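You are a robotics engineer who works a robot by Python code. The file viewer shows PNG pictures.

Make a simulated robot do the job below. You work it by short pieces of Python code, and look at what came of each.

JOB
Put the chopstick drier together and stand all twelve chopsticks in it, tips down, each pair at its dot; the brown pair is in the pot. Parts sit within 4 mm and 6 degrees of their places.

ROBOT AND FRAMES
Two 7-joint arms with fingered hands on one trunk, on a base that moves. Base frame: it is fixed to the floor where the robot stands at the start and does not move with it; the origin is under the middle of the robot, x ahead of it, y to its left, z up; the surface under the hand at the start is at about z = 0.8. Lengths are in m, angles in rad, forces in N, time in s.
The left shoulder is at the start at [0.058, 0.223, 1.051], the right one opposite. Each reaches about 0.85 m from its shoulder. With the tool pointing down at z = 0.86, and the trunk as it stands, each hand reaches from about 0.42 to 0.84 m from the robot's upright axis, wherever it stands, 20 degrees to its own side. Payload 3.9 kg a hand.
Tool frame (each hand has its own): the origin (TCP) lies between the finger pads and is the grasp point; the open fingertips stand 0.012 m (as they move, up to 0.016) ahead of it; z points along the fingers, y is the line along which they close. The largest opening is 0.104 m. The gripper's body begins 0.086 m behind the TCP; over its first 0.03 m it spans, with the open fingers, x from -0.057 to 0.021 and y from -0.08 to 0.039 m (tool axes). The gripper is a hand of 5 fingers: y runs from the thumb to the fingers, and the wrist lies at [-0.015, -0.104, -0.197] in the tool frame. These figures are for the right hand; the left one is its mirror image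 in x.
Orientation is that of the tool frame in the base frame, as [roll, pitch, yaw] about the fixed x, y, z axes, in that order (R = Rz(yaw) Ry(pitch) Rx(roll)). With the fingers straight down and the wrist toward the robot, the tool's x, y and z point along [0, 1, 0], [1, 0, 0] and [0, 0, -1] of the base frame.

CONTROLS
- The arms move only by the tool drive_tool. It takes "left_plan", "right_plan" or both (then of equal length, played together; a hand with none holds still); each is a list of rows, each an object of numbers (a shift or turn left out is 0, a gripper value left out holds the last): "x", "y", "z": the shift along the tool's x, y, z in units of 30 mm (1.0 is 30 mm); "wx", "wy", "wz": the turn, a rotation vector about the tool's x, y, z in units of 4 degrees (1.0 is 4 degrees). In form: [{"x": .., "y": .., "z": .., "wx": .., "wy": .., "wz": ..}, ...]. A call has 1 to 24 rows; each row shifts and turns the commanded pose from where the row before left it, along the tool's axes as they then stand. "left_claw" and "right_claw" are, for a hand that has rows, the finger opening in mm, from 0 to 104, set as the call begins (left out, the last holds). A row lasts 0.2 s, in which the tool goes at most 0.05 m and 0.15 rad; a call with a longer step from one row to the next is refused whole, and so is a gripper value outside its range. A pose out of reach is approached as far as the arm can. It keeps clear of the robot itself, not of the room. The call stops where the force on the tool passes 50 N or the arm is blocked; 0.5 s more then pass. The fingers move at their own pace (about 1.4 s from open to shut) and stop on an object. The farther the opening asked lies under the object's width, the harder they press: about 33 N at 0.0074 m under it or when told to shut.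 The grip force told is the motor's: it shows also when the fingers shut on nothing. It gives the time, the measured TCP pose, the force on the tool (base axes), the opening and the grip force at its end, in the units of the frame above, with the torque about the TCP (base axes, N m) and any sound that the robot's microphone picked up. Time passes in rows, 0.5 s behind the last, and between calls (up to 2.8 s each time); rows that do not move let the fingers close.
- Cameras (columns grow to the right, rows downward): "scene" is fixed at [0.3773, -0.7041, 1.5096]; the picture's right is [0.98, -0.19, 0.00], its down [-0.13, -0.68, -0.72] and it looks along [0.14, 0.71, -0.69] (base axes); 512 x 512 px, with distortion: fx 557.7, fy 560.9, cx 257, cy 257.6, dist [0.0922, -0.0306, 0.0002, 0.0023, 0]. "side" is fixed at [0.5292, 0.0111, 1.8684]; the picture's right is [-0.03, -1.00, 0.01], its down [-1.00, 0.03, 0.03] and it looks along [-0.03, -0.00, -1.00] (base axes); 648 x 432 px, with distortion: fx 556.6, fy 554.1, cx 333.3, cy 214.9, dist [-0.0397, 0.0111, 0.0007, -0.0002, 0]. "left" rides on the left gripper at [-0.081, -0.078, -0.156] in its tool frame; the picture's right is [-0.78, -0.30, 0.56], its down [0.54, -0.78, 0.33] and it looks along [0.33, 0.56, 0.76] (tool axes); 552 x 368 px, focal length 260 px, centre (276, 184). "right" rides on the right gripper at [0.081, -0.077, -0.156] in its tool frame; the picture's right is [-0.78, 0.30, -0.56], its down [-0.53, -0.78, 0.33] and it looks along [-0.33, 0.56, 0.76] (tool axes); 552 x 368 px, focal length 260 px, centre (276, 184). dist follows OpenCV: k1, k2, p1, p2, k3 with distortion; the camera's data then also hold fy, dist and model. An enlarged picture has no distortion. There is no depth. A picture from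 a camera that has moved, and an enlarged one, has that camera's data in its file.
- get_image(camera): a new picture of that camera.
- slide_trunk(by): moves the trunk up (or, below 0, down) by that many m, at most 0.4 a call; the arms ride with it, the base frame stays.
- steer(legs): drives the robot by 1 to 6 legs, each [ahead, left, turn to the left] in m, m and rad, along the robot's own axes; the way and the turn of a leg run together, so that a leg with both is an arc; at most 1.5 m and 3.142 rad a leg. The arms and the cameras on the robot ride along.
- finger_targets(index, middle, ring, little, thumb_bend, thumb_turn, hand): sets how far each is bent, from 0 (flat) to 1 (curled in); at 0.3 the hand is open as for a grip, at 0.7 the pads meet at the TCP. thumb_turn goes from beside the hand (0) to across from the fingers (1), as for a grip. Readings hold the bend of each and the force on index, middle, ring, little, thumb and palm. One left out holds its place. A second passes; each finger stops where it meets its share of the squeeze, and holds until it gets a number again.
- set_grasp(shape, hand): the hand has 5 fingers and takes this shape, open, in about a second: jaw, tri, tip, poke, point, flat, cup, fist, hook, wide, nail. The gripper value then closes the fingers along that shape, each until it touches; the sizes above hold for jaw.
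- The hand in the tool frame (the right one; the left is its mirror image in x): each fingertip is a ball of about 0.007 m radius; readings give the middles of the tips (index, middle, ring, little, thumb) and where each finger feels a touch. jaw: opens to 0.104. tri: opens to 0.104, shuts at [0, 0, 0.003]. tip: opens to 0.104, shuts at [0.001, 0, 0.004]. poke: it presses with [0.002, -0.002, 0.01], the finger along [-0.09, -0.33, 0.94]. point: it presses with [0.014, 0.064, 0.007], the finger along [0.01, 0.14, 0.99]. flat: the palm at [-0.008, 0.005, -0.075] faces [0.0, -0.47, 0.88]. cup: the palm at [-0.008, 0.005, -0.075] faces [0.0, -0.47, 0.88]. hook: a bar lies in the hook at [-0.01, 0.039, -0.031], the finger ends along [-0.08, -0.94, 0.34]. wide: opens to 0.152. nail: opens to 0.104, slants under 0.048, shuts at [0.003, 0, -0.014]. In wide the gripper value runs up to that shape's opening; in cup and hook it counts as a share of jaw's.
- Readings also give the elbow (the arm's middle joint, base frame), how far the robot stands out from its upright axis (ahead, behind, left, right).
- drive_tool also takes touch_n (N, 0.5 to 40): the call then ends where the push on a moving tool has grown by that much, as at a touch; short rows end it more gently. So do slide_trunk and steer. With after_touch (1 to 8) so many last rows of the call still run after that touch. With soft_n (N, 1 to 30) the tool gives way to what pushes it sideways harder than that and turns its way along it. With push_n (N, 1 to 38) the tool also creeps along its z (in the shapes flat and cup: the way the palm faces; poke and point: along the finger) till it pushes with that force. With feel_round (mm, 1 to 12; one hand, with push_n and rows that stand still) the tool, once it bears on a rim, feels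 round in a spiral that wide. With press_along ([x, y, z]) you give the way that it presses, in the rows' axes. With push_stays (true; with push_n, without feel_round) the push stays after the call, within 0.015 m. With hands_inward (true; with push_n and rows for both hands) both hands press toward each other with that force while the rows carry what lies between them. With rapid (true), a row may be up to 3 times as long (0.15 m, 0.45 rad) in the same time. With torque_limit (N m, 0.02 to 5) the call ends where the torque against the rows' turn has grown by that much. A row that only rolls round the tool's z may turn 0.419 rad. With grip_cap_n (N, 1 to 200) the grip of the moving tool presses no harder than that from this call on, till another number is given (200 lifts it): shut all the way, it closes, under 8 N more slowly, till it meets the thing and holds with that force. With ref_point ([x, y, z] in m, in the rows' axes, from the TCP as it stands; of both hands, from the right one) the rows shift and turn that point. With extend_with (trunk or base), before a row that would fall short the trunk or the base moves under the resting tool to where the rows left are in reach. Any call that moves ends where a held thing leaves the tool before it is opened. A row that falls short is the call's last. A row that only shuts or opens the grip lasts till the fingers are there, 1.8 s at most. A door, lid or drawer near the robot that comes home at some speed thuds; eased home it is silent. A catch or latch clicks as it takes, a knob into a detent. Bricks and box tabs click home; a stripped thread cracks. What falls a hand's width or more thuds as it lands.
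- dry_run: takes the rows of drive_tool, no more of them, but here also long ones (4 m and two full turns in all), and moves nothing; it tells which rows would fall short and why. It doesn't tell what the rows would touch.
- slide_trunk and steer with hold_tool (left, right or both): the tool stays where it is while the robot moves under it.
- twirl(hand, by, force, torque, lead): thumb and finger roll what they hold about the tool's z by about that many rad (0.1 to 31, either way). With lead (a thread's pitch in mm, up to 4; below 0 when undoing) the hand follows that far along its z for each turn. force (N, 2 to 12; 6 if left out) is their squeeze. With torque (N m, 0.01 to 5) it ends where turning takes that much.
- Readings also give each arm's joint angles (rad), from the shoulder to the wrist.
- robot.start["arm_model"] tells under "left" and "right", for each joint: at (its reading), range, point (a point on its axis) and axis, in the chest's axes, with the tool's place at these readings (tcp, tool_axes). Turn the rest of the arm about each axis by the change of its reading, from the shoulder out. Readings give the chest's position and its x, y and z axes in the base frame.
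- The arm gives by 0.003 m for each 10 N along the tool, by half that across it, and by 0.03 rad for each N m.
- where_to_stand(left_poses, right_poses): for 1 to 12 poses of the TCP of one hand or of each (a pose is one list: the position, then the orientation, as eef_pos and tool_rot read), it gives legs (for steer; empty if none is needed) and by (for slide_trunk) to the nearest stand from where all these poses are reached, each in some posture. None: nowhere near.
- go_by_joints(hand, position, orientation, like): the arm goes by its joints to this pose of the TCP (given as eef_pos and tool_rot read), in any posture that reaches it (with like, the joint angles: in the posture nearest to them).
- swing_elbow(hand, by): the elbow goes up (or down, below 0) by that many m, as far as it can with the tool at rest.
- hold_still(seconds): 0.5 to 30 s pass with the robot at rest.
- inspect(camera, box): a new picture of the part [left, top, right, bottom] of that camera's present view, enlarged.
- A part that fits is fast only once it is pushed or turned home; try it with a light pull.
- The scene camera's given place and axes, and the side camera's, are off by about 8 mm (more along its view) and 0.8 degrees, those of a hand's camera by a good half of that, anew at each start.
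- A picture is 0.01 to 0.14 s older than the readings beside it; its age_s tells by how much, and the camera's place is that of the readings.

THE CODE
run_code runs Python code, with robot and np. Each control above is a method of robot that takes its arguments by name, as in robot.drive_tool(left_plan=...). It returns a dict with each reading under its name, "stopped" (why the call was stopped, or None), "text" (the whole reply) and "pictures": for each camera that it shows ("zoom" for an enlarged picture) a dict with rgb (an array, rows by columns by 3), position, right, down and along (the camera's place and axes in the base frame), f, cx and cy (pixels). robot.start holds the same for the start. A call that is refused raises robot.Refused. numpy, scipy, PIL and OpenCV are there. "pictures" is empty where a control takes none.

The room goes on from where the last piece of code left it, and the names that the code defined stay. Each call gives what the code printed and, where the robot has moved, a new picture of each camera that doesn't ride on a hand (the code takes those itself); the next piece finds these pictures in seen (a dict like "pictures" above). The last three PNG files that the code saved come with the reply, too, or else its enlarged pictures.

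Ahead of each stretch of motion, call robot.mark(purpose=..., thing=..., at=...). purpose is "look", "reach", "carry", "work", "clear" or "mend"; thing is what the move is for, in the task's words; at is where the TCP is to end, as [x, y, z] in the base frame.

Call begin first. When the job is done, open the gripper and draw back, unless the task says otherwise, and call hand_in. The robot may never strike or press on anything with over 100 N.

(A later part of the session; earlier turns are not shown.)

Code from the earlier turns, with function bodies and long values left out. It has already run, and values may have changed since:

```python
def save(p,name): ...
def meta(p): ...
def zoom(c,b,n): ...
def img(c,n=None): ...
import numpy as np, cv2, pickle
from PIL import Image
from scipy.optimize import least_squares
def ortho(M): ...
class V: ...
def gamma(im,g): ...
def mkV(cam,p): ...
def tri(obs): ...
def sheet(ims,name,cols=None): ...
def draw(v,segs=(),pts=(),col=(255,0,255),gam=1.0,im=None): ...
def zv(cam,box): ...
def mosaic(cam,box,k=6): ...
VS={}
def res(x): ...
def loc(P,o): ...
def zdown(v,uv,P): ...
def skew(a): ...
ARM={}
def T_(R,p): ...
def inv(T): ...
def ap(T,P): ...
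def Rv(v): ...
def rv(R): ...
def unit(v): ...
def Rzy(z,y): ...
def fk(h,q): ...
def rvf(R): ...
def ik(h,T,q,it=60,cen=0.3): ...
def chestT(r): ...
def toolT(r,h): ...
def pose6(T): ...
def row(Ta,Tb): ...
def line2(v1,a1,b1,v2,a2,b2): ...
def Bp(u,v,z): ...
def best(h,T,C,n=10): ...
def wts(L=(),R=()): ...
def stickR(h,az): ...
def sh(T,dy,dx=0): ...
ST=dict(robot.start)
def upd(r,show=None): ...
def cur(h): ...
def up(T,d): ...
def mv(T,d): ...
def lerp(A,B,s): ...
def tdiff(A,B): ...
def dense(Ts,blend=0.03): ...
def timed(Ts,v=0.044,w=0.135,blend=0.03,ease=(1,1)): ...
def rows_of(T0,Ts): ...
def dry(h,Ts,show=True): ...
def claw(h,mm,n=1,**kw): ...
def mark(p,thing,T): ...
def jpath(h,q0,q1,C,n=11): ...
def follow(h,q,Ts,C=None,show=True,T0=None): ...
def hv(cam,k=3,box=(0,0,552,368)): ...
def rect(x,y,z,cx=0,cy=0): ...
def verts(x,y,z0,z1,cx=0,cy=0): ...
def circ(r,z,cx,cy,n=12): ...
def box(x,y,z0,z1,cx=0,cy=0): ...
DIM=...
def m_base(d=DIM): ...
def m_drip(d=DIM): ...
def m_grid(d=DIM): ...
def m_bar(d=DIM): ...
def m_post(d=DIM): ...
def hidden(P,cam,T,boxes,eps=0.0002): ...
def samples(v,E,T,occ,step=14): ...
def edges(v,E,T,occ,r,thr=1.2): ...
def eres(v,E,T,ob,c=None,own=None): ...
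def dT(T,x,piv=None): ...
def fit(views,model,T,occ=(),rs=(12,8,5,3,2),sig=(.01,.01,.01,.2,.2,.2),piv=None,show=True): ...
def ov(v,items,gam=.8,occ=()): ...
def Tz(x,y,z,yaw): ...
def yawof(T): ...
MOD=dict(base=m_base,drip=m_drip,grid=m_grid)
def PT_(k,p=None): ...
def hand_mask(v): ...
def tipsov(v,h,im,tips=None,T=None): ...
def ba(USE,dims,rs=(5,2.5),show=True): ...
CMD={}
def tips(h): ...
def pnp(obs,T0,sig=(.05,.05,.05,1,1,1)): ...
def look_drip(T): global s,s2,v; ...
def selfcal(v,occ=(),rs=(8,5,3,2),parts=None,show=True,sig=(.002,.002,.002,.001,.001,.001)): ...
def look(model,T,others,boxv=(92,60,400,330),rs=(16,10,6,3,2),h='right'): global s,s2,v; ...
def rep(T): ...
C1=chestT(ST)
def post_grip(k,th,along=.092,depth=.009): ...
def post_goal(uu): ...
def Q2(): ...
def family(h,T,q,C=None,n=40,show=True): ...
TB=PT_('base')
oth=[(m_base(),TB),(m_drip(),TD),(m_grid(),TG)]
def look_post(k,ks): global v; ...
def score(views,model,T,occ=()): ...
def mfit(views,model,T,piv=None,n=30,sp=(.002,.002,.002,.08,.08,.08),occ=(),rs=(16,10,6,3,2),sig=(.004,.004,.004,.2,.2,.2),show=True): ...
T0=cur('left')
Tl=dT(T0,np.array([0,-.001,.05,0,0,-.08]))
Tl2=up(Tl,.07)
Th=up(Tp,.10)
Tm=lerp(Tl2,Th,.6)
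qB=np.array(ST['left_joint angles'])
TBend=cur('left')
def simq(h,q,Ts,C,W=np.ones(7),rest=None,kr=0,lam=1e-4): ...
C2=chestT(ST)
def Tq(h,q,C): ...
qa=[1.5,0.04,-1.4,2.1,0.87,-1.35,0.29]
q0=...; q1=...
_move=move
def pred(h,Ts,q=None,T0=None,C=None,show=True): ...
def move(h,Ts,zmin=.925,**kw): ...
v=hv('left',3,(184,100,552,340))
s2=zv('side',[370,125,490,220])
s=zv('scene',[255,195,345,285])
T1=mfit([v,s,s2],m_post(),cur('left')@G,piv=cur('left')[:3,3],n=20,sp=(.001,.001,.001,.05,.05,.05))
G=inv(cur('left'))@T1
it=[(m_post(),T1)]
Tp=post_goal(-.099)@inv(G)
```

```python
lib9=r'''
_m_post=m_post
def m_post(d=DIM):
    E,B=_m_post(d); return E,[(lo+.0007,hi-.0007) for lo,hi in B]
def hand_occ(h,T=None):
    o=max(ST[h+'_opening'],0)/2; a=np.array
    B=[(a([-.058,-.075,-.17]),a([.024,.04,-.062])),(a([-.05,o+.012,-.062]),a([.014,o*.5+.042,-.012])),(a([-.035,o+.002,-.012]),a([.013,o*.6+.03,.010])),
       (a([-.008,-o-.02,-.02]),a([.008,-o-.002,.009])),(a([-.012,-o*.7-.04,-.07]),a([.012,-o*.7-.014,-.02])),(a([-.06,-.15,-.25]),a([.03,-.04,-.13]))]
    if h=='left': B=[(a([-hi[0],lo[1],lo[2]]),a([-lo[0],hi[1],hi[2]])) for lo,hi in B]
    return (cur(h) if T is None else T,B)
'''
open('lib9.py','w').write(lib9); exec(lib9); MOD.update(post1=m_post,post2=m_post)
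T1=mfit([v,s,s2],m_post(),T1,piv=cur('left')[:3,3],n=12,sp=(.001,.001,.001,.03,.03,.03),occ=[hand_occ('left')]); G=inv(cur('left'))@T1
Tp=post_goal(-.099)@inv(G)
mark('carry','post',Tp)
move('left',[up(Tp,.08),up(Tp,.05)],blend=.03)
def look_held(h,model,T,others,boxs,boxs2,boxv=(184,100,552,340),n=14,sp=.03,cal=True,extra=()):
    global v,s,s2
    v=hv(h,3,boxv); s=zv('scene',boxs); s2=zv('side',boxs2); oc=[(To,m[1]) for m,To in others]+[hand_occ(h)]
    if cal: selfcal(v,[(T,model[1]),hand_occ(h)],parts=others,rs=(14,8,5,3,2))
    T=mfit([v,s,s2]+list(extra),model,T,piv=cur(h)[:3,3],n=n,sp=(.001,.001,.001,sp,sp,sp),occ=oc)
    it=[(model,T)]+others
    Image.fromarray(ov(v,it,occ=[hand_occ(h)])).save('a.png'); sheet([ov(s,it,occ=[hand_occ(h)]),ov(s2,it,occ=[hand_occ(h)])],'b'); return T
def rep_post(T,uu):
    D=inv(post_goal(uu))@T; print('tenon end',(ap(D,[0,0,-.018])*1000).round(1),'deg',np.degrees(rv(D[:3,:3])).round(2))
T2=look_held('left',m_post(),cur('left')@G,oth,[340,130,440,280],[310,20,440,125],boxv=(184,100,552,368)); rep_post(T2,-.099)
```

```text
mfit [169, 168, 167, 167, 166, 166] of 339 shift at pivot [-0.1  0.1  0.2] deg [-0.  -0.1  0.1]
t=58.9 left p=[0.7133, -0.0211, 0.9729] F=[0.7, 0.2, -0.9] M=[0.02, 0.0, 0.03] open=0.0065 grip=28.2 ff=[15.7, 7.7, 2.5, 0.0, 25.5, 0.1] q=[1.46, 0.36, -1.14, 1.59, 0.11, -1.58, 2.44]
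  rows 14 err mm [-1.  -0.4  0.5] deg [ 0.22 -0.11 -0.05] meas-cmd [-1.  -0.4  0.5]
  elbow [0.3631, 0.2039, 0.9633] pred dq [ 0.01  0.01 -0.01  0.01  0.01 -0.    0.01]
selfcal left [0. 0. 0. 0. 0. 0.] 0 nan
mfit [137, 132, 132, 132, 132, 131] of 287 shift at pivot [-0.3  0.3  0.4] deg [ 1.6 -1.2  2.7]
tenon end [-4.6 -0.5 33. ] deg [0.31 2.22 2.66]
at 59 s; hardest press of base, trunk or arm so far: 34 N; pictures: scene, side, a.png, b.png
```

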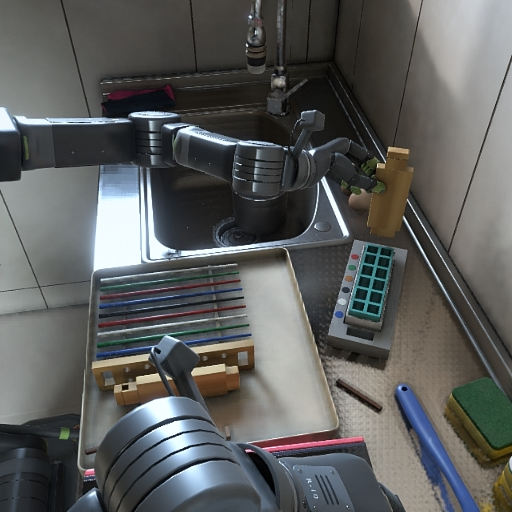

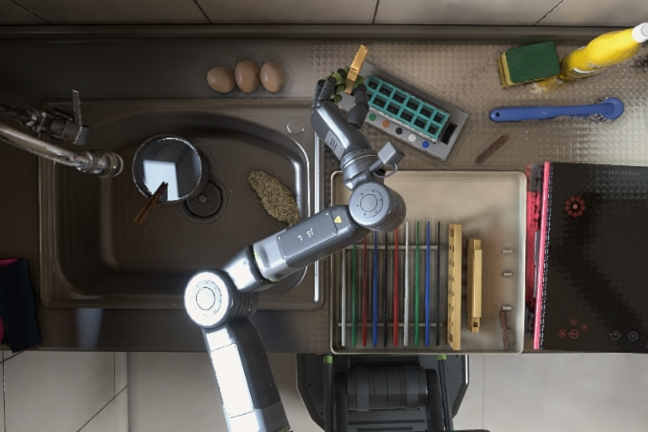

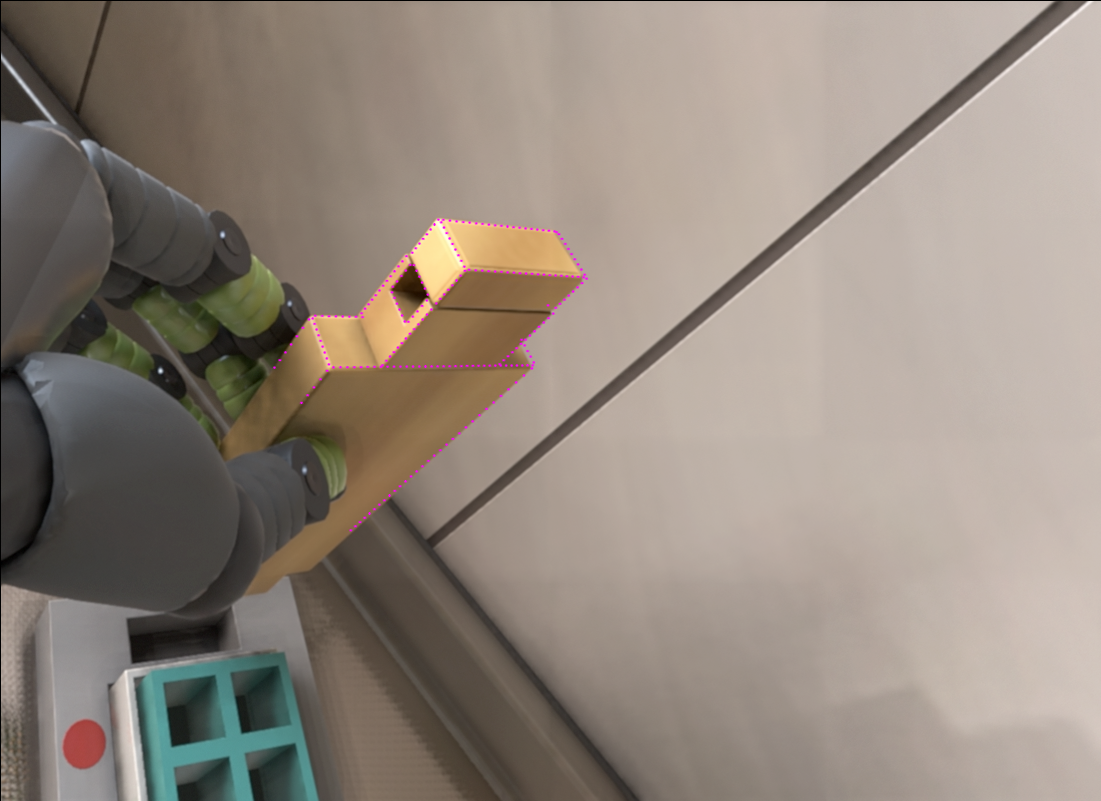

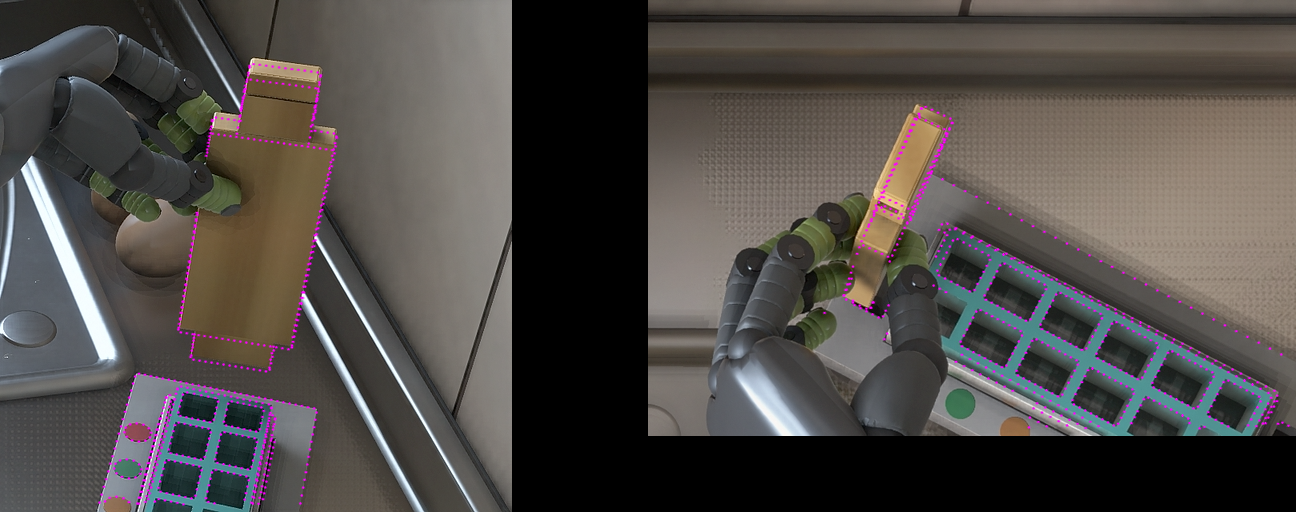

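```python
lib10=r'''
def hand_occ(h,T=None):
    o=max(ST[h+'_opening'],0)/2; a=np.array
    B=[(a([-.055,-.03,-.09]),a([.02,.04,-.062])),(a([-.052,-.06,-.12]),a([.018,.02,-.09])),(a([-.048,-.09,-.16]),a([.014,-.01,-.12])),(a([-.05,o+.012,-.062]),a([.014,o*.5+.042,-.012])),(a([-.035,o+.002,-.012]),a([.013,o*.6+.03,.010])),
       (a([-.008,-o-.02,-.02]),a([.008,-o-.002,.009])),(a([-.010,-o*.7-.03,-.04]),a([.010,-o*.7-.014,-.02])),(a([-.011,-o*.7-.036,-.08]),a([.011,-o*.7-.016,-.04])),(a([-.05,-.14,-.25]),a([.02,-.06,-.16]))]
    if h=='left': B=[(a([-hi[0],lo[1],lo[2]]),a([-lo[0],hi[1],hi[2]])) for lo,hi in B]
    return (cur(h) if T is None else T,B)
'''
open('lib10.py','w').write(lib10); exec(lib10)
ho=hand_occ('left'); oc=[(To,m[1]) for m,To in oth]+[ho]
selfcal(v,[(T2,m_post()[1]),ho],parts=oth,rs=(14,8,5,3,2))
for vs in ([s,s2],[v],[v,s,s2]):
    T=mfit(vs,m_post(),T2,piv=cur('left')[:3,3],n=12,sp=(.001,.001,.001,.01,.01,.01),occ=oc,rs=(8,5,3,2)); rep_post(T,-.099)
T2=T; it=[(m_post(),T2)]+oth
Image.fromarray(ov(v,it,occ=[ho])).save('a.png'); sheet([ov(s,it,occ=[ho]),ov(s2,it,occ=[ho])],'b')
```

```text
selfcal left [ 1.95  0.45  0.04  0.29 -1.55  1.  ] 138 0.29
mfit [126, 126, 126, 126, 126, 126] of 186 shift at pivot [0.4 0.7 2.3] deg [-0.2  0.3 -0.2]
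tenon end [-4.7 -0.6 35.3] deg [0.19 1.9  2.47]
mfit [84, 84, 84, 84, 84, 83] of 120 shift at pivot [0.1 1.  0.6] deg [-0.4  0.2  0.4]
tenon end [-4.9 -0.9 33.6] deg [0.26 1.8  3.08]
mfit [175, 174, 174, 174, 174, 174] of 298 shift at pivot [0.7 1.2 1.1] deg [-0.4  0.4  0. ]
tenon end [-5.  -0.8 34. ] deg [0.12 1.69 2.71]
at 59 s; hardest press of base, trunk or arm so far: 34 N; pictures: a.png, b.png
```

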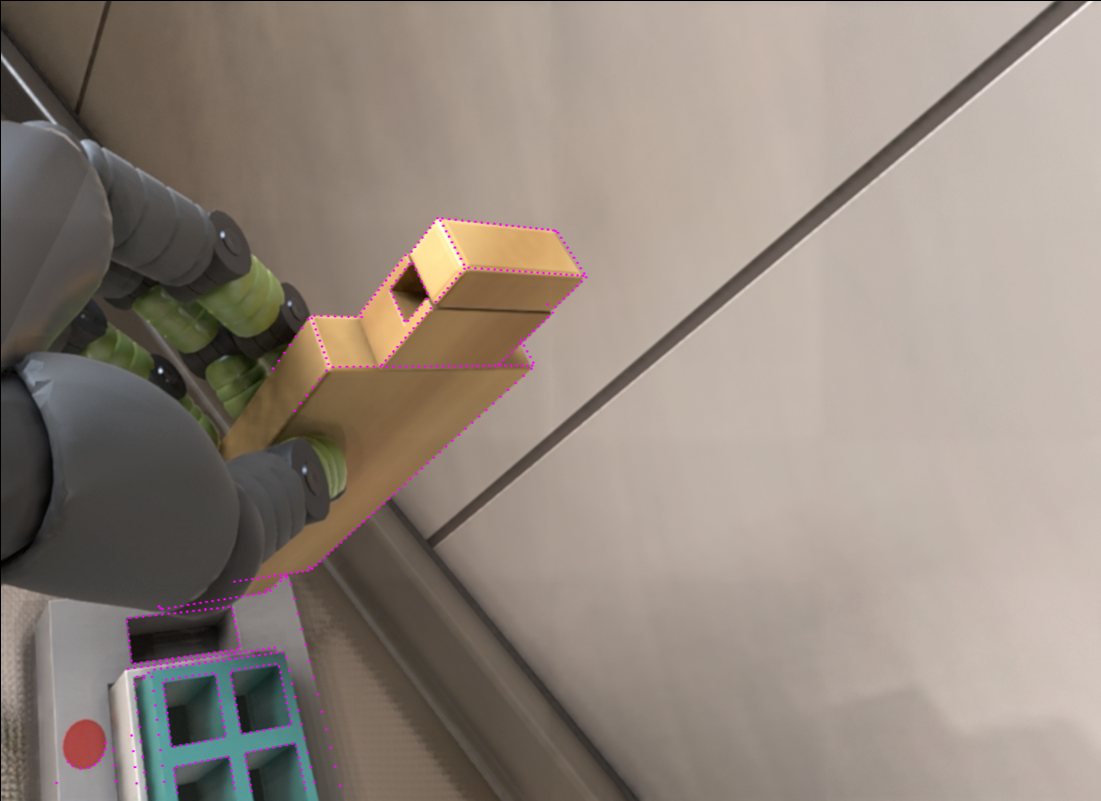

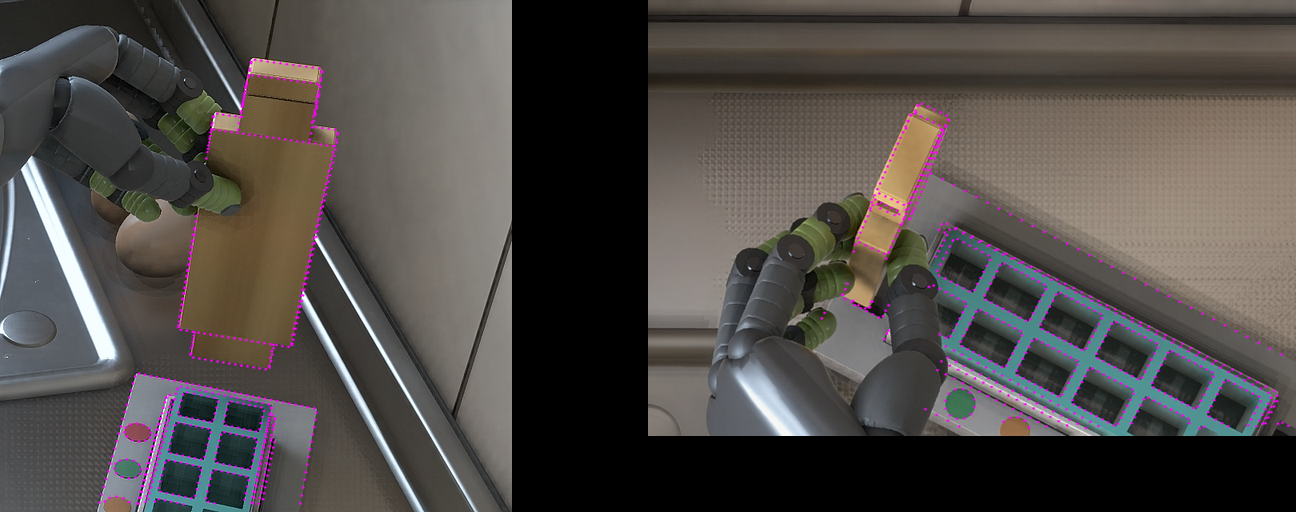

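```python
G=inv(cur('left'))@T2; Tp=post_goal(-.099)@inv(G)
move('left',[up(Tp,.036),up(Tp,.0205)],v=.008,w=.03,blend=.006)
T3=look_held('left',m_post(),cur('left')@G,oth,[345,155,435,280],[315,30,430,120],boxv=(184,100,552,368),sp=.01,n=8); rep_post(T3,-.099)
rep_post(fit([s,s2],m_post(),T3,occ=[hand_occ('left')]+oc[:3],rs=(5,3,2)),-.099)
```

```text
t=60.8 left p=[0.7138, -0.0222, 0.9407] F=[0.7, 0.4, -0.3] M=[0.14, -0.03, -0.01] open=0.0072 grip=27.8 ff=[16.4, 6.4, 6.3, 0.1, 24.1, 0.0] q=[1.39, 0.39, -1.13, 1.6, 0.1, -1.5, 2.44]
  rows 7 err mm [ 0.1  0.  -0.8] deg [-0.03  0.06  0.08] meas-cmd [-0.8 -0.2 -0.3]
  elbow [0.3541, 0.2084, 0.9455] pred dq [-0.01 -0.    0.01 -0.   -0.01 -0.   -0.01]
selfcal left [ 1.18  1.49 -0.17  0.75 -1.32 -0.35] 165 0.35
mfit [163, 163, 163, 163, 163, 162] of 296 shift at pivot [-0.6  0.1 -0.1] deg [-3.3  1.2  4.8]
tenon end [5.3 0.6 1.9] deg [ 0.48 -3.51  4.84]
fit: shift mm [ 0.11 -0.01  1.01] deg [-0.04 -0.11 -0.63] sd [0.31 0.31 0.27 0.13 0.16 0.42] [(100, 0.53), (63, 0.59)]
tenon end [5.2 0.8 3. ] deg [ 0.58 -3.5   4.2 ]
at 61 s; hardest press of base, trunk or arm so far: 34 N; pictures: scene, side, a.png, b.png
```

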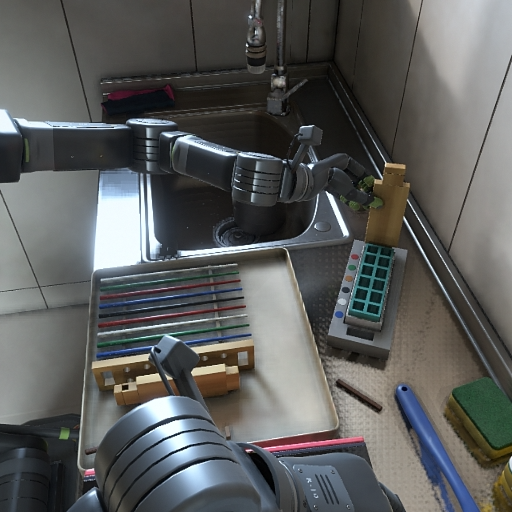

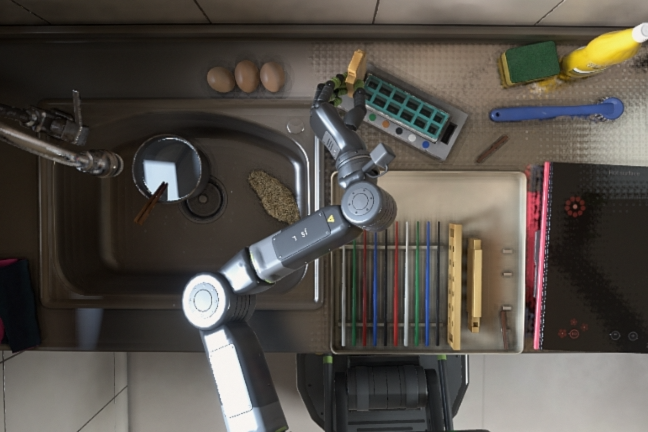

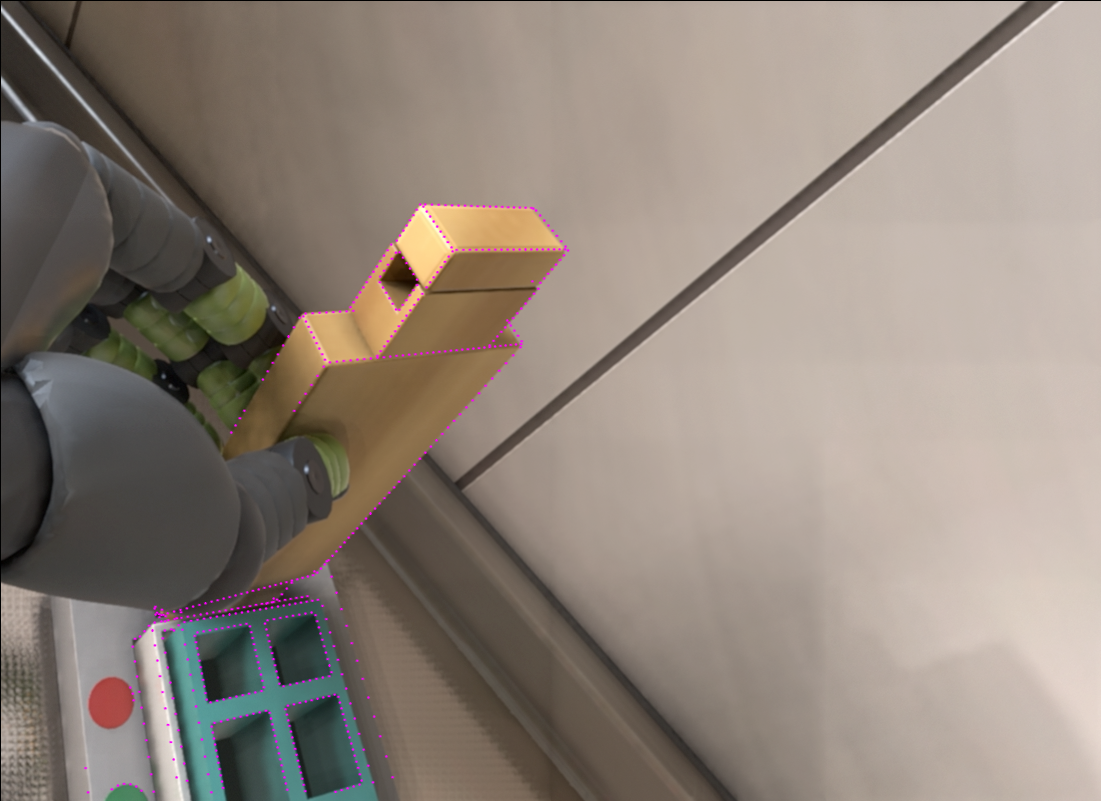

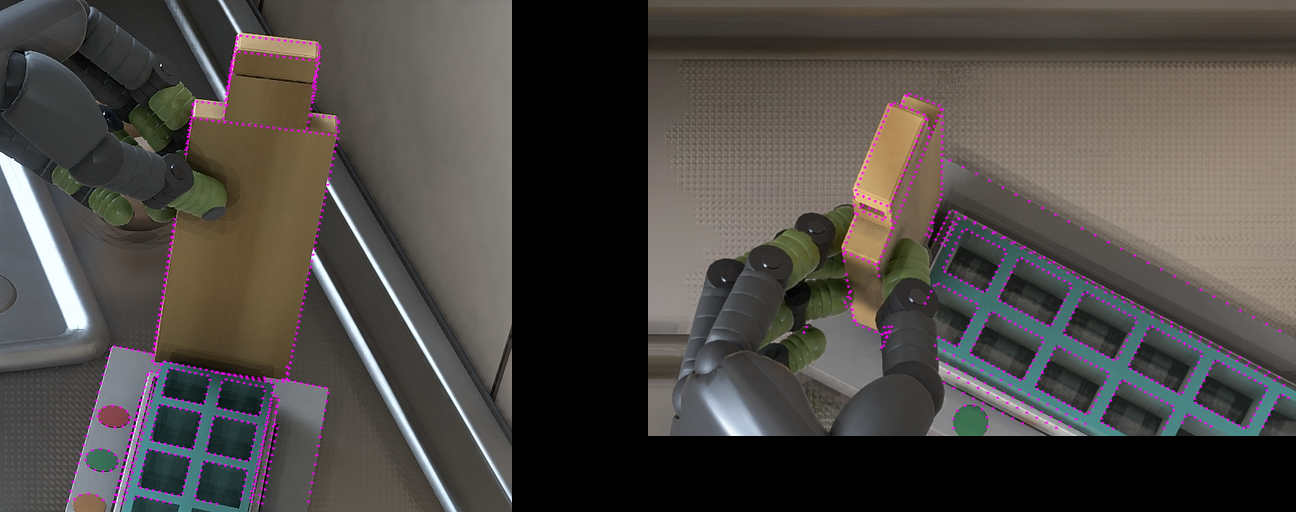

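```python
tips('left'); print(ST['left_bend'])
T3=look_held('left',m_post(),T3,oth,[345,155,435,280],[315,30,430,120],boxv=(184,100,552,368),sp=.01,n=6); rep_post(T3,-.099)
G=inv(cur('left'))@T3; Tp=post_goal(-.099)@inv(G)
move('left',up(Tp,.021),v=.004,w=.03)
tips('left'); print(ST['left_bend'])
T3=look_held('left',m_post(),cur('left')@G,oth,[345,155,435,280],[315,30,430,120],boxv=(184,100,552,368),sp=.02,n=8); rep_post(T3,-.099)
```

```text
tips [[-3.7, 10.9, 4.2], [10.8, 10.0, 1.7], [26.4, 6.4, -0.4], [43.0, 8.1, -12.0], [-1.4, -11.6, 3.3]] {'left_touch': [[-0.0041, 0.007, 0.0047], [0.0114, 0.0042, 0.003], [0.024, 0.0037, 0.0052], None, [-0.0007, -0.0077, 0.0028]]}
[0.68, 0.69, 0.71, 0.7, 0.66, 1.0]
selfcal left [ 1.19  1.49 -0.13  0.75 -1.33 -0.35] 160 0.33
mfit [163, 163, 163, 162, 162, 161] of 295 shift at pivot [-0. -0. -0.] deg [-0.   0.   0.1]
tenon end [5.3 0.6 1.9] deg [ 0.45 -3.55  4.89]
t=62.3 left p=[0.7145, -0.0231, 0.9413] F=[-0.6, -0.2, -0.3] M=[0.01, 0.02, -0.05] open=0.0067 grip=27.9 ff=[16.9, 7.0, 3.4, 0.1, 26.0, 0.0] q=[1.39, 0.43, -1.15, 1.63, 0.1, -1.42, 2.38]
  rows 7 err mm [ 0.2 -0.8 -0.8] deg [-0.11 -0.05 -0.22] meas-cmd [-0.6 -1.  -1.1]
  elbow [0.3481, 0.2236, 0.945] pred dq [-0.01 -0.    0.01  0.   -0.    0.   -0.  ]
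tips [[-7.4, 11.0, 4.1], [10.8, 10.0, 1.7], [26.4, 6.4, -0.4], [43.0, 8.1, -12.0], [-1.4, -11.6, 3.3]] {'left_touch': [[-0.0073, 0.0073, 0.0039], [0.011, 0.0061, 0.0021], [0.0254, 0.0046, 0.0063], None, [-0.0011, -0.0078, 0.0022]]}
[0.67, 0.69, 0.7, 0.7, 0.66, 1.0]
selfcal left [ 2.04 -0.28  0.42 -0.23 -1.75  0.84] 168 0.26
mfit [177, 177, 176, 176, 176, 176] of 315 shift at pivot [-0.2 -0.7  1.3] deg [ 0.2  0.2 -1.8]
tenon end [1.9 0.3 3.5] deg [-0.22 -0.01 -2.05]
at 62 s; hardest press of base, trunk or arm so far: 34 N; pictures: scene, side, a.png, b.png
```

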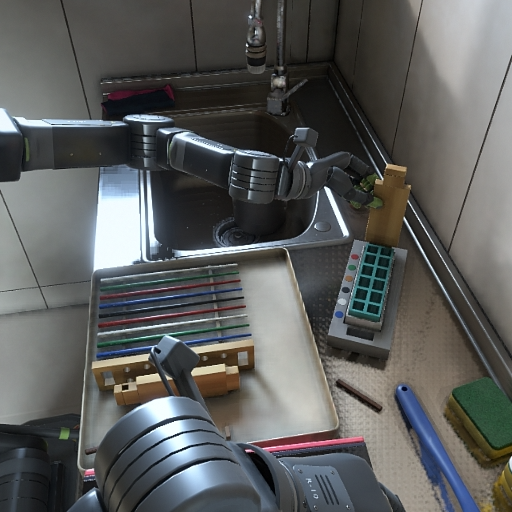

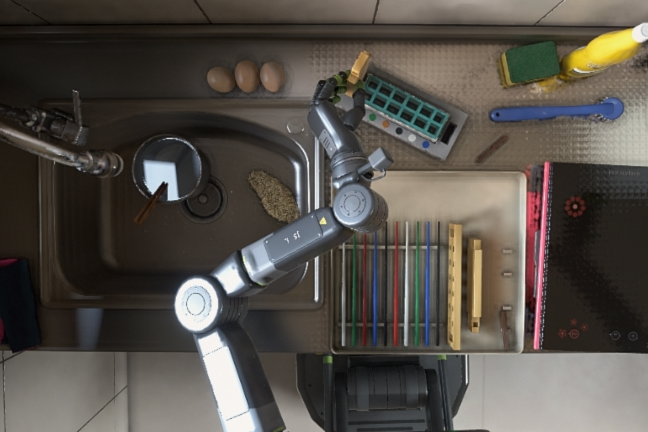

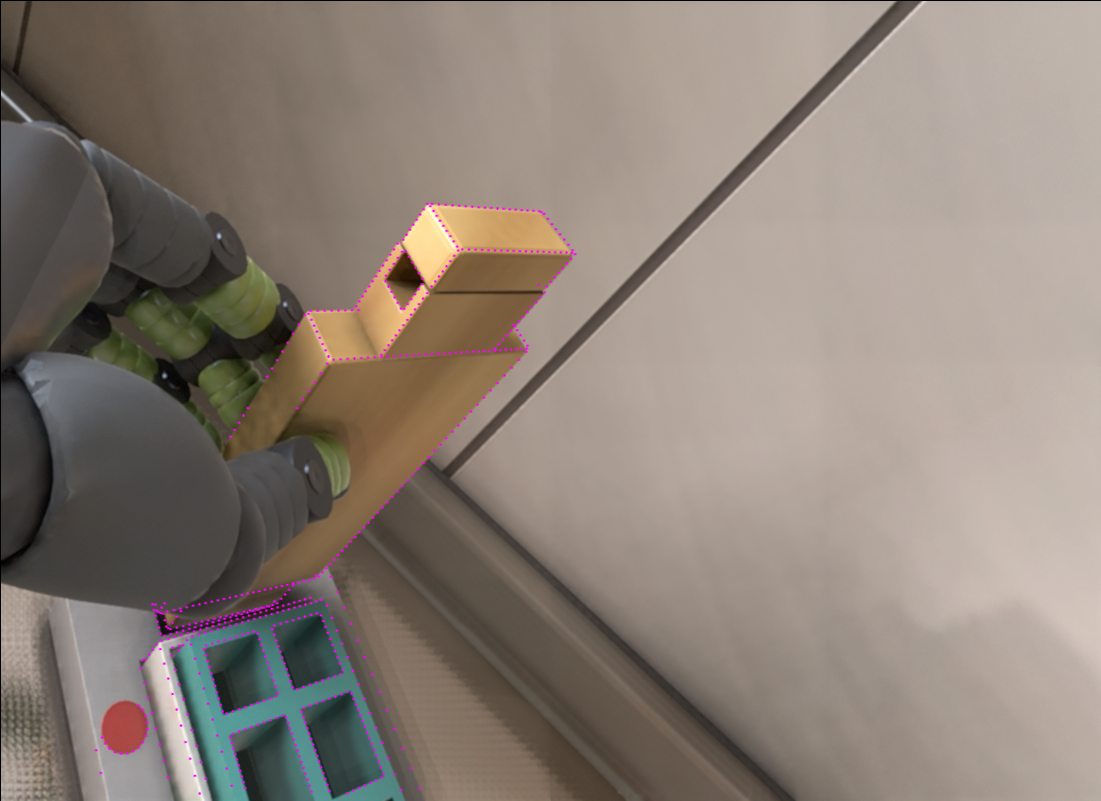

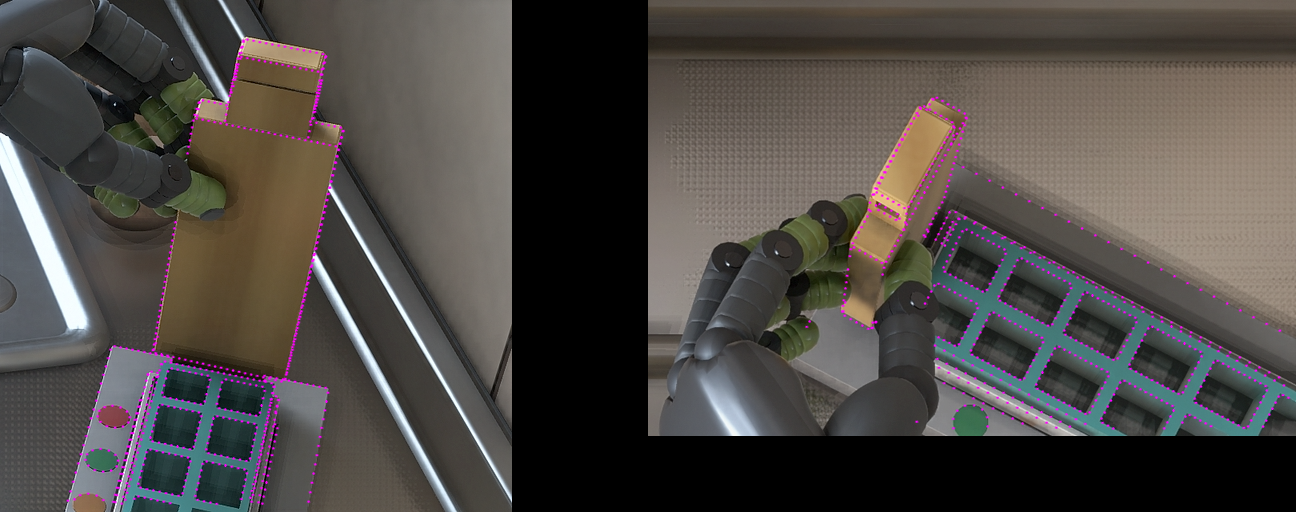

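```python
G=inv(cur('left'))@T3; Tp=post_goal(-.099)@inv(G)
move('left',[up(Tp,.020),up(Tp,-.001)],v=.003,w=.02,blend=.001,ease=(0,0),touch_n=4)
T3=look_held('left',m_post(),cur('left')@G,oth,[345,155,435,280],[315,30,430,120],boxv=(184,100,552,368),sp=.02,n=8); rep_post(T3,-.099)
```

```text
STOPPED: stopped in row 5 (left hand): the force on the tool changed by as much as was asked; the commanded pose now lies on the row's line, as far along as the tool got
t=63.9 left p=[0.7138, -0.0214, 0.9379] F=[0.0, 0.0, 1.8] M=[0.06, -0.02, 0.01] open=0.0067 grip=27.7 ff=[16.5, 7.4, 5.6, 0.0, 26.1, 0.0] q=[1.39, 0.42, -1.17, 1.62, 0.08, -1.45, 2.42]
  rows 9 err mm [-0.7  0.3 19.1] deg [ 0.14 -0.27  0.15] meas-cmd [0. 0. 0.]
  elbow [0.3513, 0.2192, 0.9442] pred dq [ 0.04 -0.    0.    0.    0.03 -0.02 -0.02]
selfcal left [-0.08  0.26  0.01  0.08  0.   -0.32] 139 0.31
mfit [165, 165, 165, 165, 164, 164] of 319 shift at pivot [-0.9 -2.5 -1. ] deg [-0.2 -0.4  0.6]
tenon end [ 2.   0.8 -0.6] deg [0.57 0.25 0.76]
at 64 s; hardest press of base, trunk or arm so far: 34 N; pictures: scene, side, a.png, b.png
```

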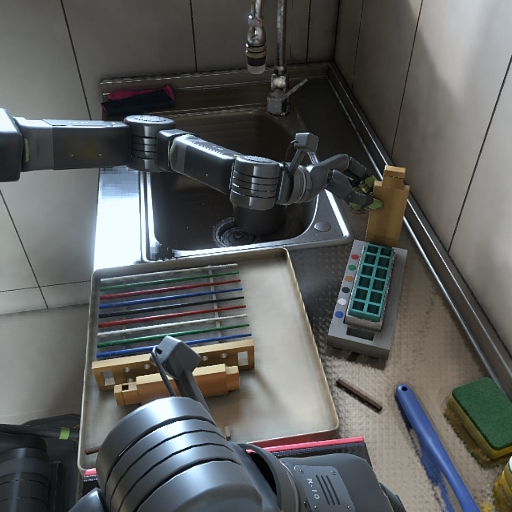

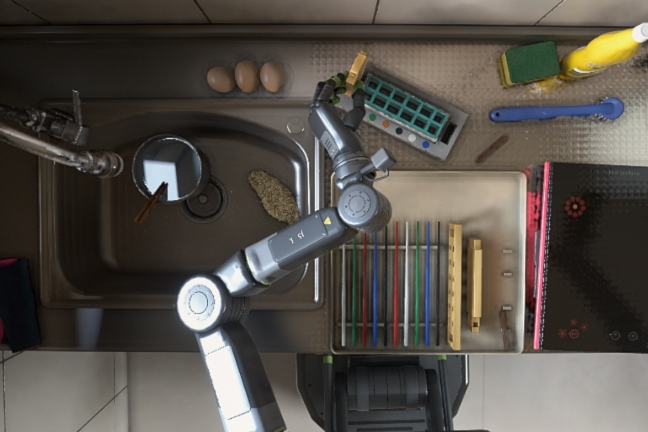

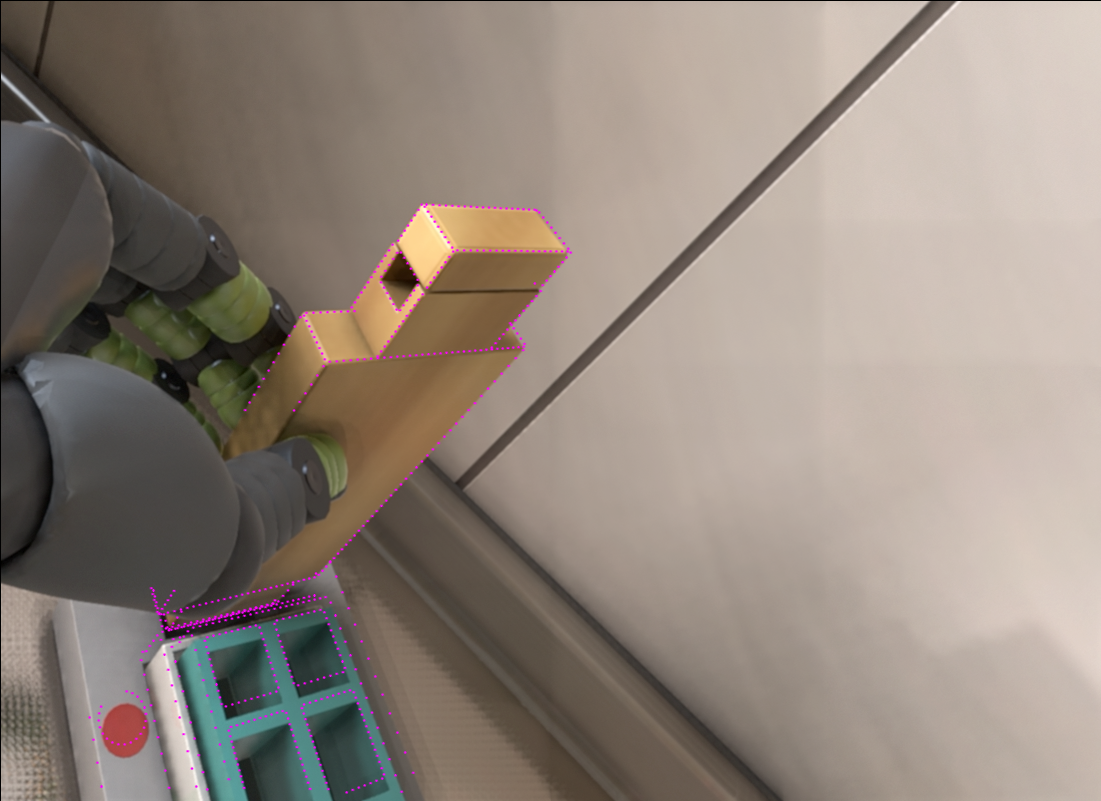

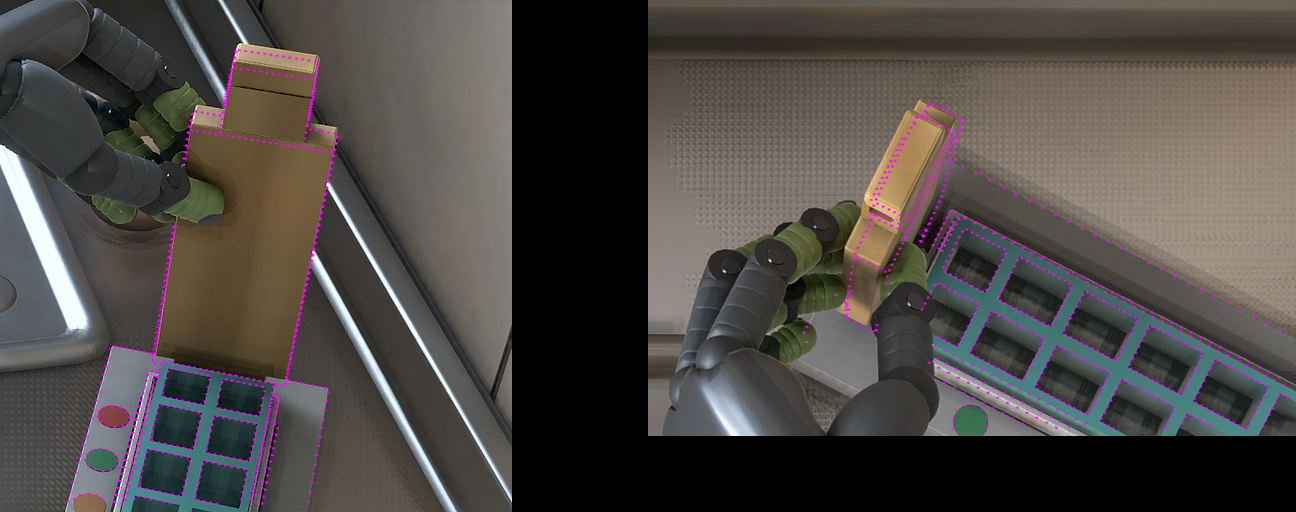

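```python
lib11=r'''
def selfcal(v,occ=(),rs=(12,8,5,3,2),parts=None,show=True,sig=(.002,.002,.002,.001,.001,.001)):
    parts=parts or [(m_base(),TB)]; oc=list(occ)+[(T,m[1]) for m,T in parts]; sig=np.array(sig)
    def sc_(own):
        v.own=own; n=0
        for m,T in parts:
            o=edges(v,m[0],T,oc,3)
            if len(o[0]): n+=np.exp(-.5*(eres(v,m[0],T,o)/1.2)**2).sum()
        return n
    out=[]
    for a,b in [(0,0),(2,0),(-2,0),(0,2),(0,-2)]:
        x=np.array([0,0,0,a,b,0.]); xs=x.copy()
        for r in rs:
            v.own=x*sig; obs=[edges(v,m[0],T,oc,r) for m,T in parts]; sc=max(.6,r/4)
            def f(x):
                e=np.concatenate([eres(v,m[0],T,o,None,x*sig) for (m,T),o in zip(parts,obs) if len(o[0])]+[[]])
                return np.r_[np.sign(e)*sc*np.sqrt(np.log1p((e/sc)**2))*.5,(x-xs*(r>6))]
            x=least_squares(f,x,method='lm',max_nfev=60).x
        out.append((sc_(x*sig),x*sig))
    out.sort(key=lambda o:-o[0]); v.own=out[0][1]
    if show: print('selfcal',v.cam,(v.own*1000).round(2),[round(o[0]) for o in out])
    return v
def trueT(v):
    p,R,_=v.pose(); p0,R0,_=v.pose(own=np.zeros(6)); return T_(R,p)@inv(T_(R0,p0))@v.T
'''
open('lib11.py','w').write(lib11); exec(lib11)
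ho=hand_occ('left'); oc=[(To,m[1]) for m,To in oth]+[ho]
selfcal(v,[(T3,m_post()[1]),ho],parts=oth); VS['L4']=v; v.occ=[(T3,m_post()[1]),ho]
for vs in ([s,s2],[v],[v,s,s2]):
    T=mfit(vs,m_post(),T3,piv=cur('left')[:3,3],n=10,sp=(.001,.001,.001,.01,.01,.01),occ=oc,rs=(8,5,3,2)); rep_post(T,-.099)
T3=T; it=[(m_post(),T3)]+oth
sheet([ov(s,it,occ=[ho]),ov(s2,it,occ=[ho])],'b')
z=zv('left',[225,275,317,336]); z.own=v.own; sheet([gamma(z.rgb,.7),ov(z,it)],'a')
```

```text
selfcal left [ 2.19 -0.38  0.85 -0.72 -1.97  1.1 ] [146, 120, 119, 116, 77]
mfit [128, 128, 124, 123, 123, 123] of 193 shift at pivot [1.1 2.  1.6] deg [ 0.2 -0.1  0.4]
tenon end [-0.9  0.7  0.9] deg [0.52 0.49 1.11]
mfit [91, 90, 90, 89, 89, 60] of 140 shift at pivot [-1.8  2.2  1.1] deg [0.  2.2 0.7]
tenon end [ 2.7 -5.6 -0.1] deg [-1.39 -0.77  1.49]
mfit [193, 193, 193, 193, 191, 172] of 322 shift at pivot [1.4 2.7 0.6] deg [ 0.1  0.  -0.1]
tenon end [-1.1  0.7 -0.1] deg [0.54 0.29 0.64]
at 64 s; hardest press of base, trunk or arm so far: 34 N; pictures: b.png, a.png
```

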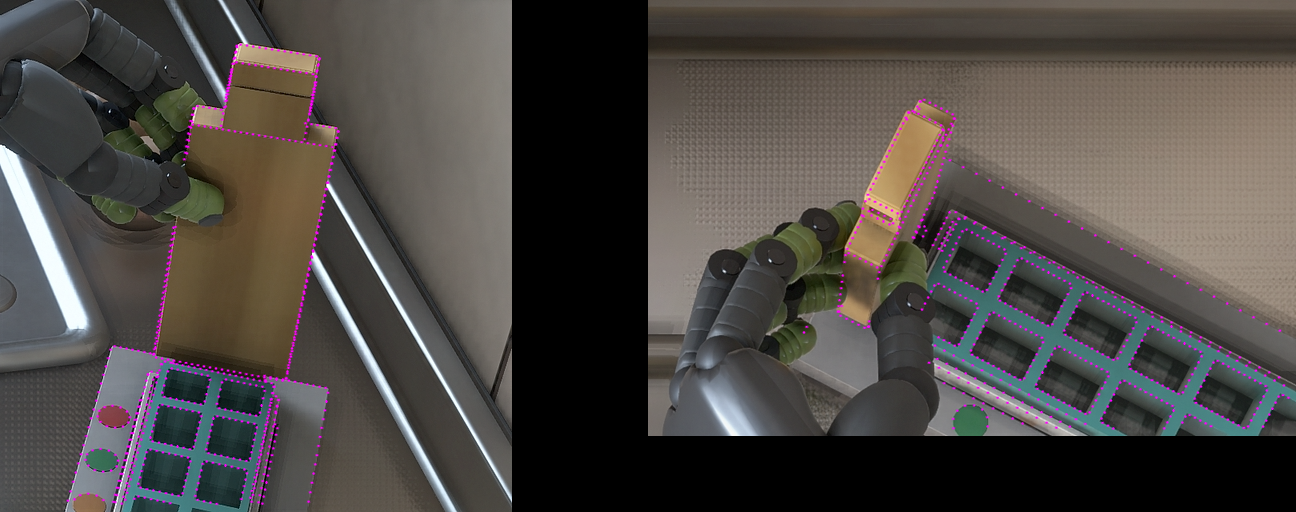

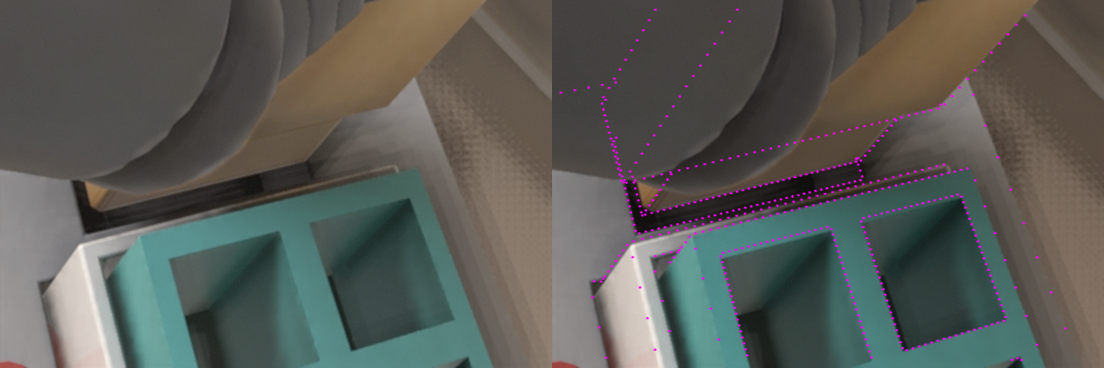

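```python
G=inv(cur('left'))@T3; Tp=post_goal(-.099)@inv(G)
move('left',[up(Tp,.0195),up(Tp,-.001)],v=.003,w=.02,blend=0,ease=(0,0),touch_n=5)
T3=look_held('left',m_post(),cur('left')@G,oth,[345,155,435,280],[315,30,430,120],boxv=(184,100,552,368),sp=.015,n=8); rep_post(T3,-.099)
```

```text
STOPPED: stopped in row 4 (left hand): the force on the tool changed by as much as was asked; the commanded pose now lies on the row's line, as far along as the tool got
t=65.2 left p=[0.7132, -0.0229, 0.9379] F=[-1.0, -1.1, 1.3] M=[0.03, 0.03, -0.01] open=0.0063 grip=27.9 ff=[15.9, 6.6, 4.7, 0.0, 25.4, 0.0] q=[1.38, 0.42, -1.16, 1.62, 0.09, -1.44, 2.4]
  rows 8 err mm [-0.8 -1.  18.8] deg [-0.26 -0.13 -0.08] meas-cmd [0. 0. 0.]
  elbow [0.3478, 0.2189, 0.9436] pred dq [ 0.02 -0.    0.02  0.01  0.02 -0.02 -0.02]
selfcal left [ 2.68  1.03  0.47  0.17 -2.28  0.69] [144, 144, 121, 116, 83]
mfit [171, 171, 171, 171, 170, 170] of 301 shift at pivot [ 0.2  0.7 -0.5] deg [ 0.6 -0.6 -0.7]
tenon end [-0.5  0.6 -0.5] deg [ 0.48  0.7  -0.75]
at 65 s; hardest press of base, trunk or arm so far: 34 N; pictures: scene, side, a.png, b.png
```

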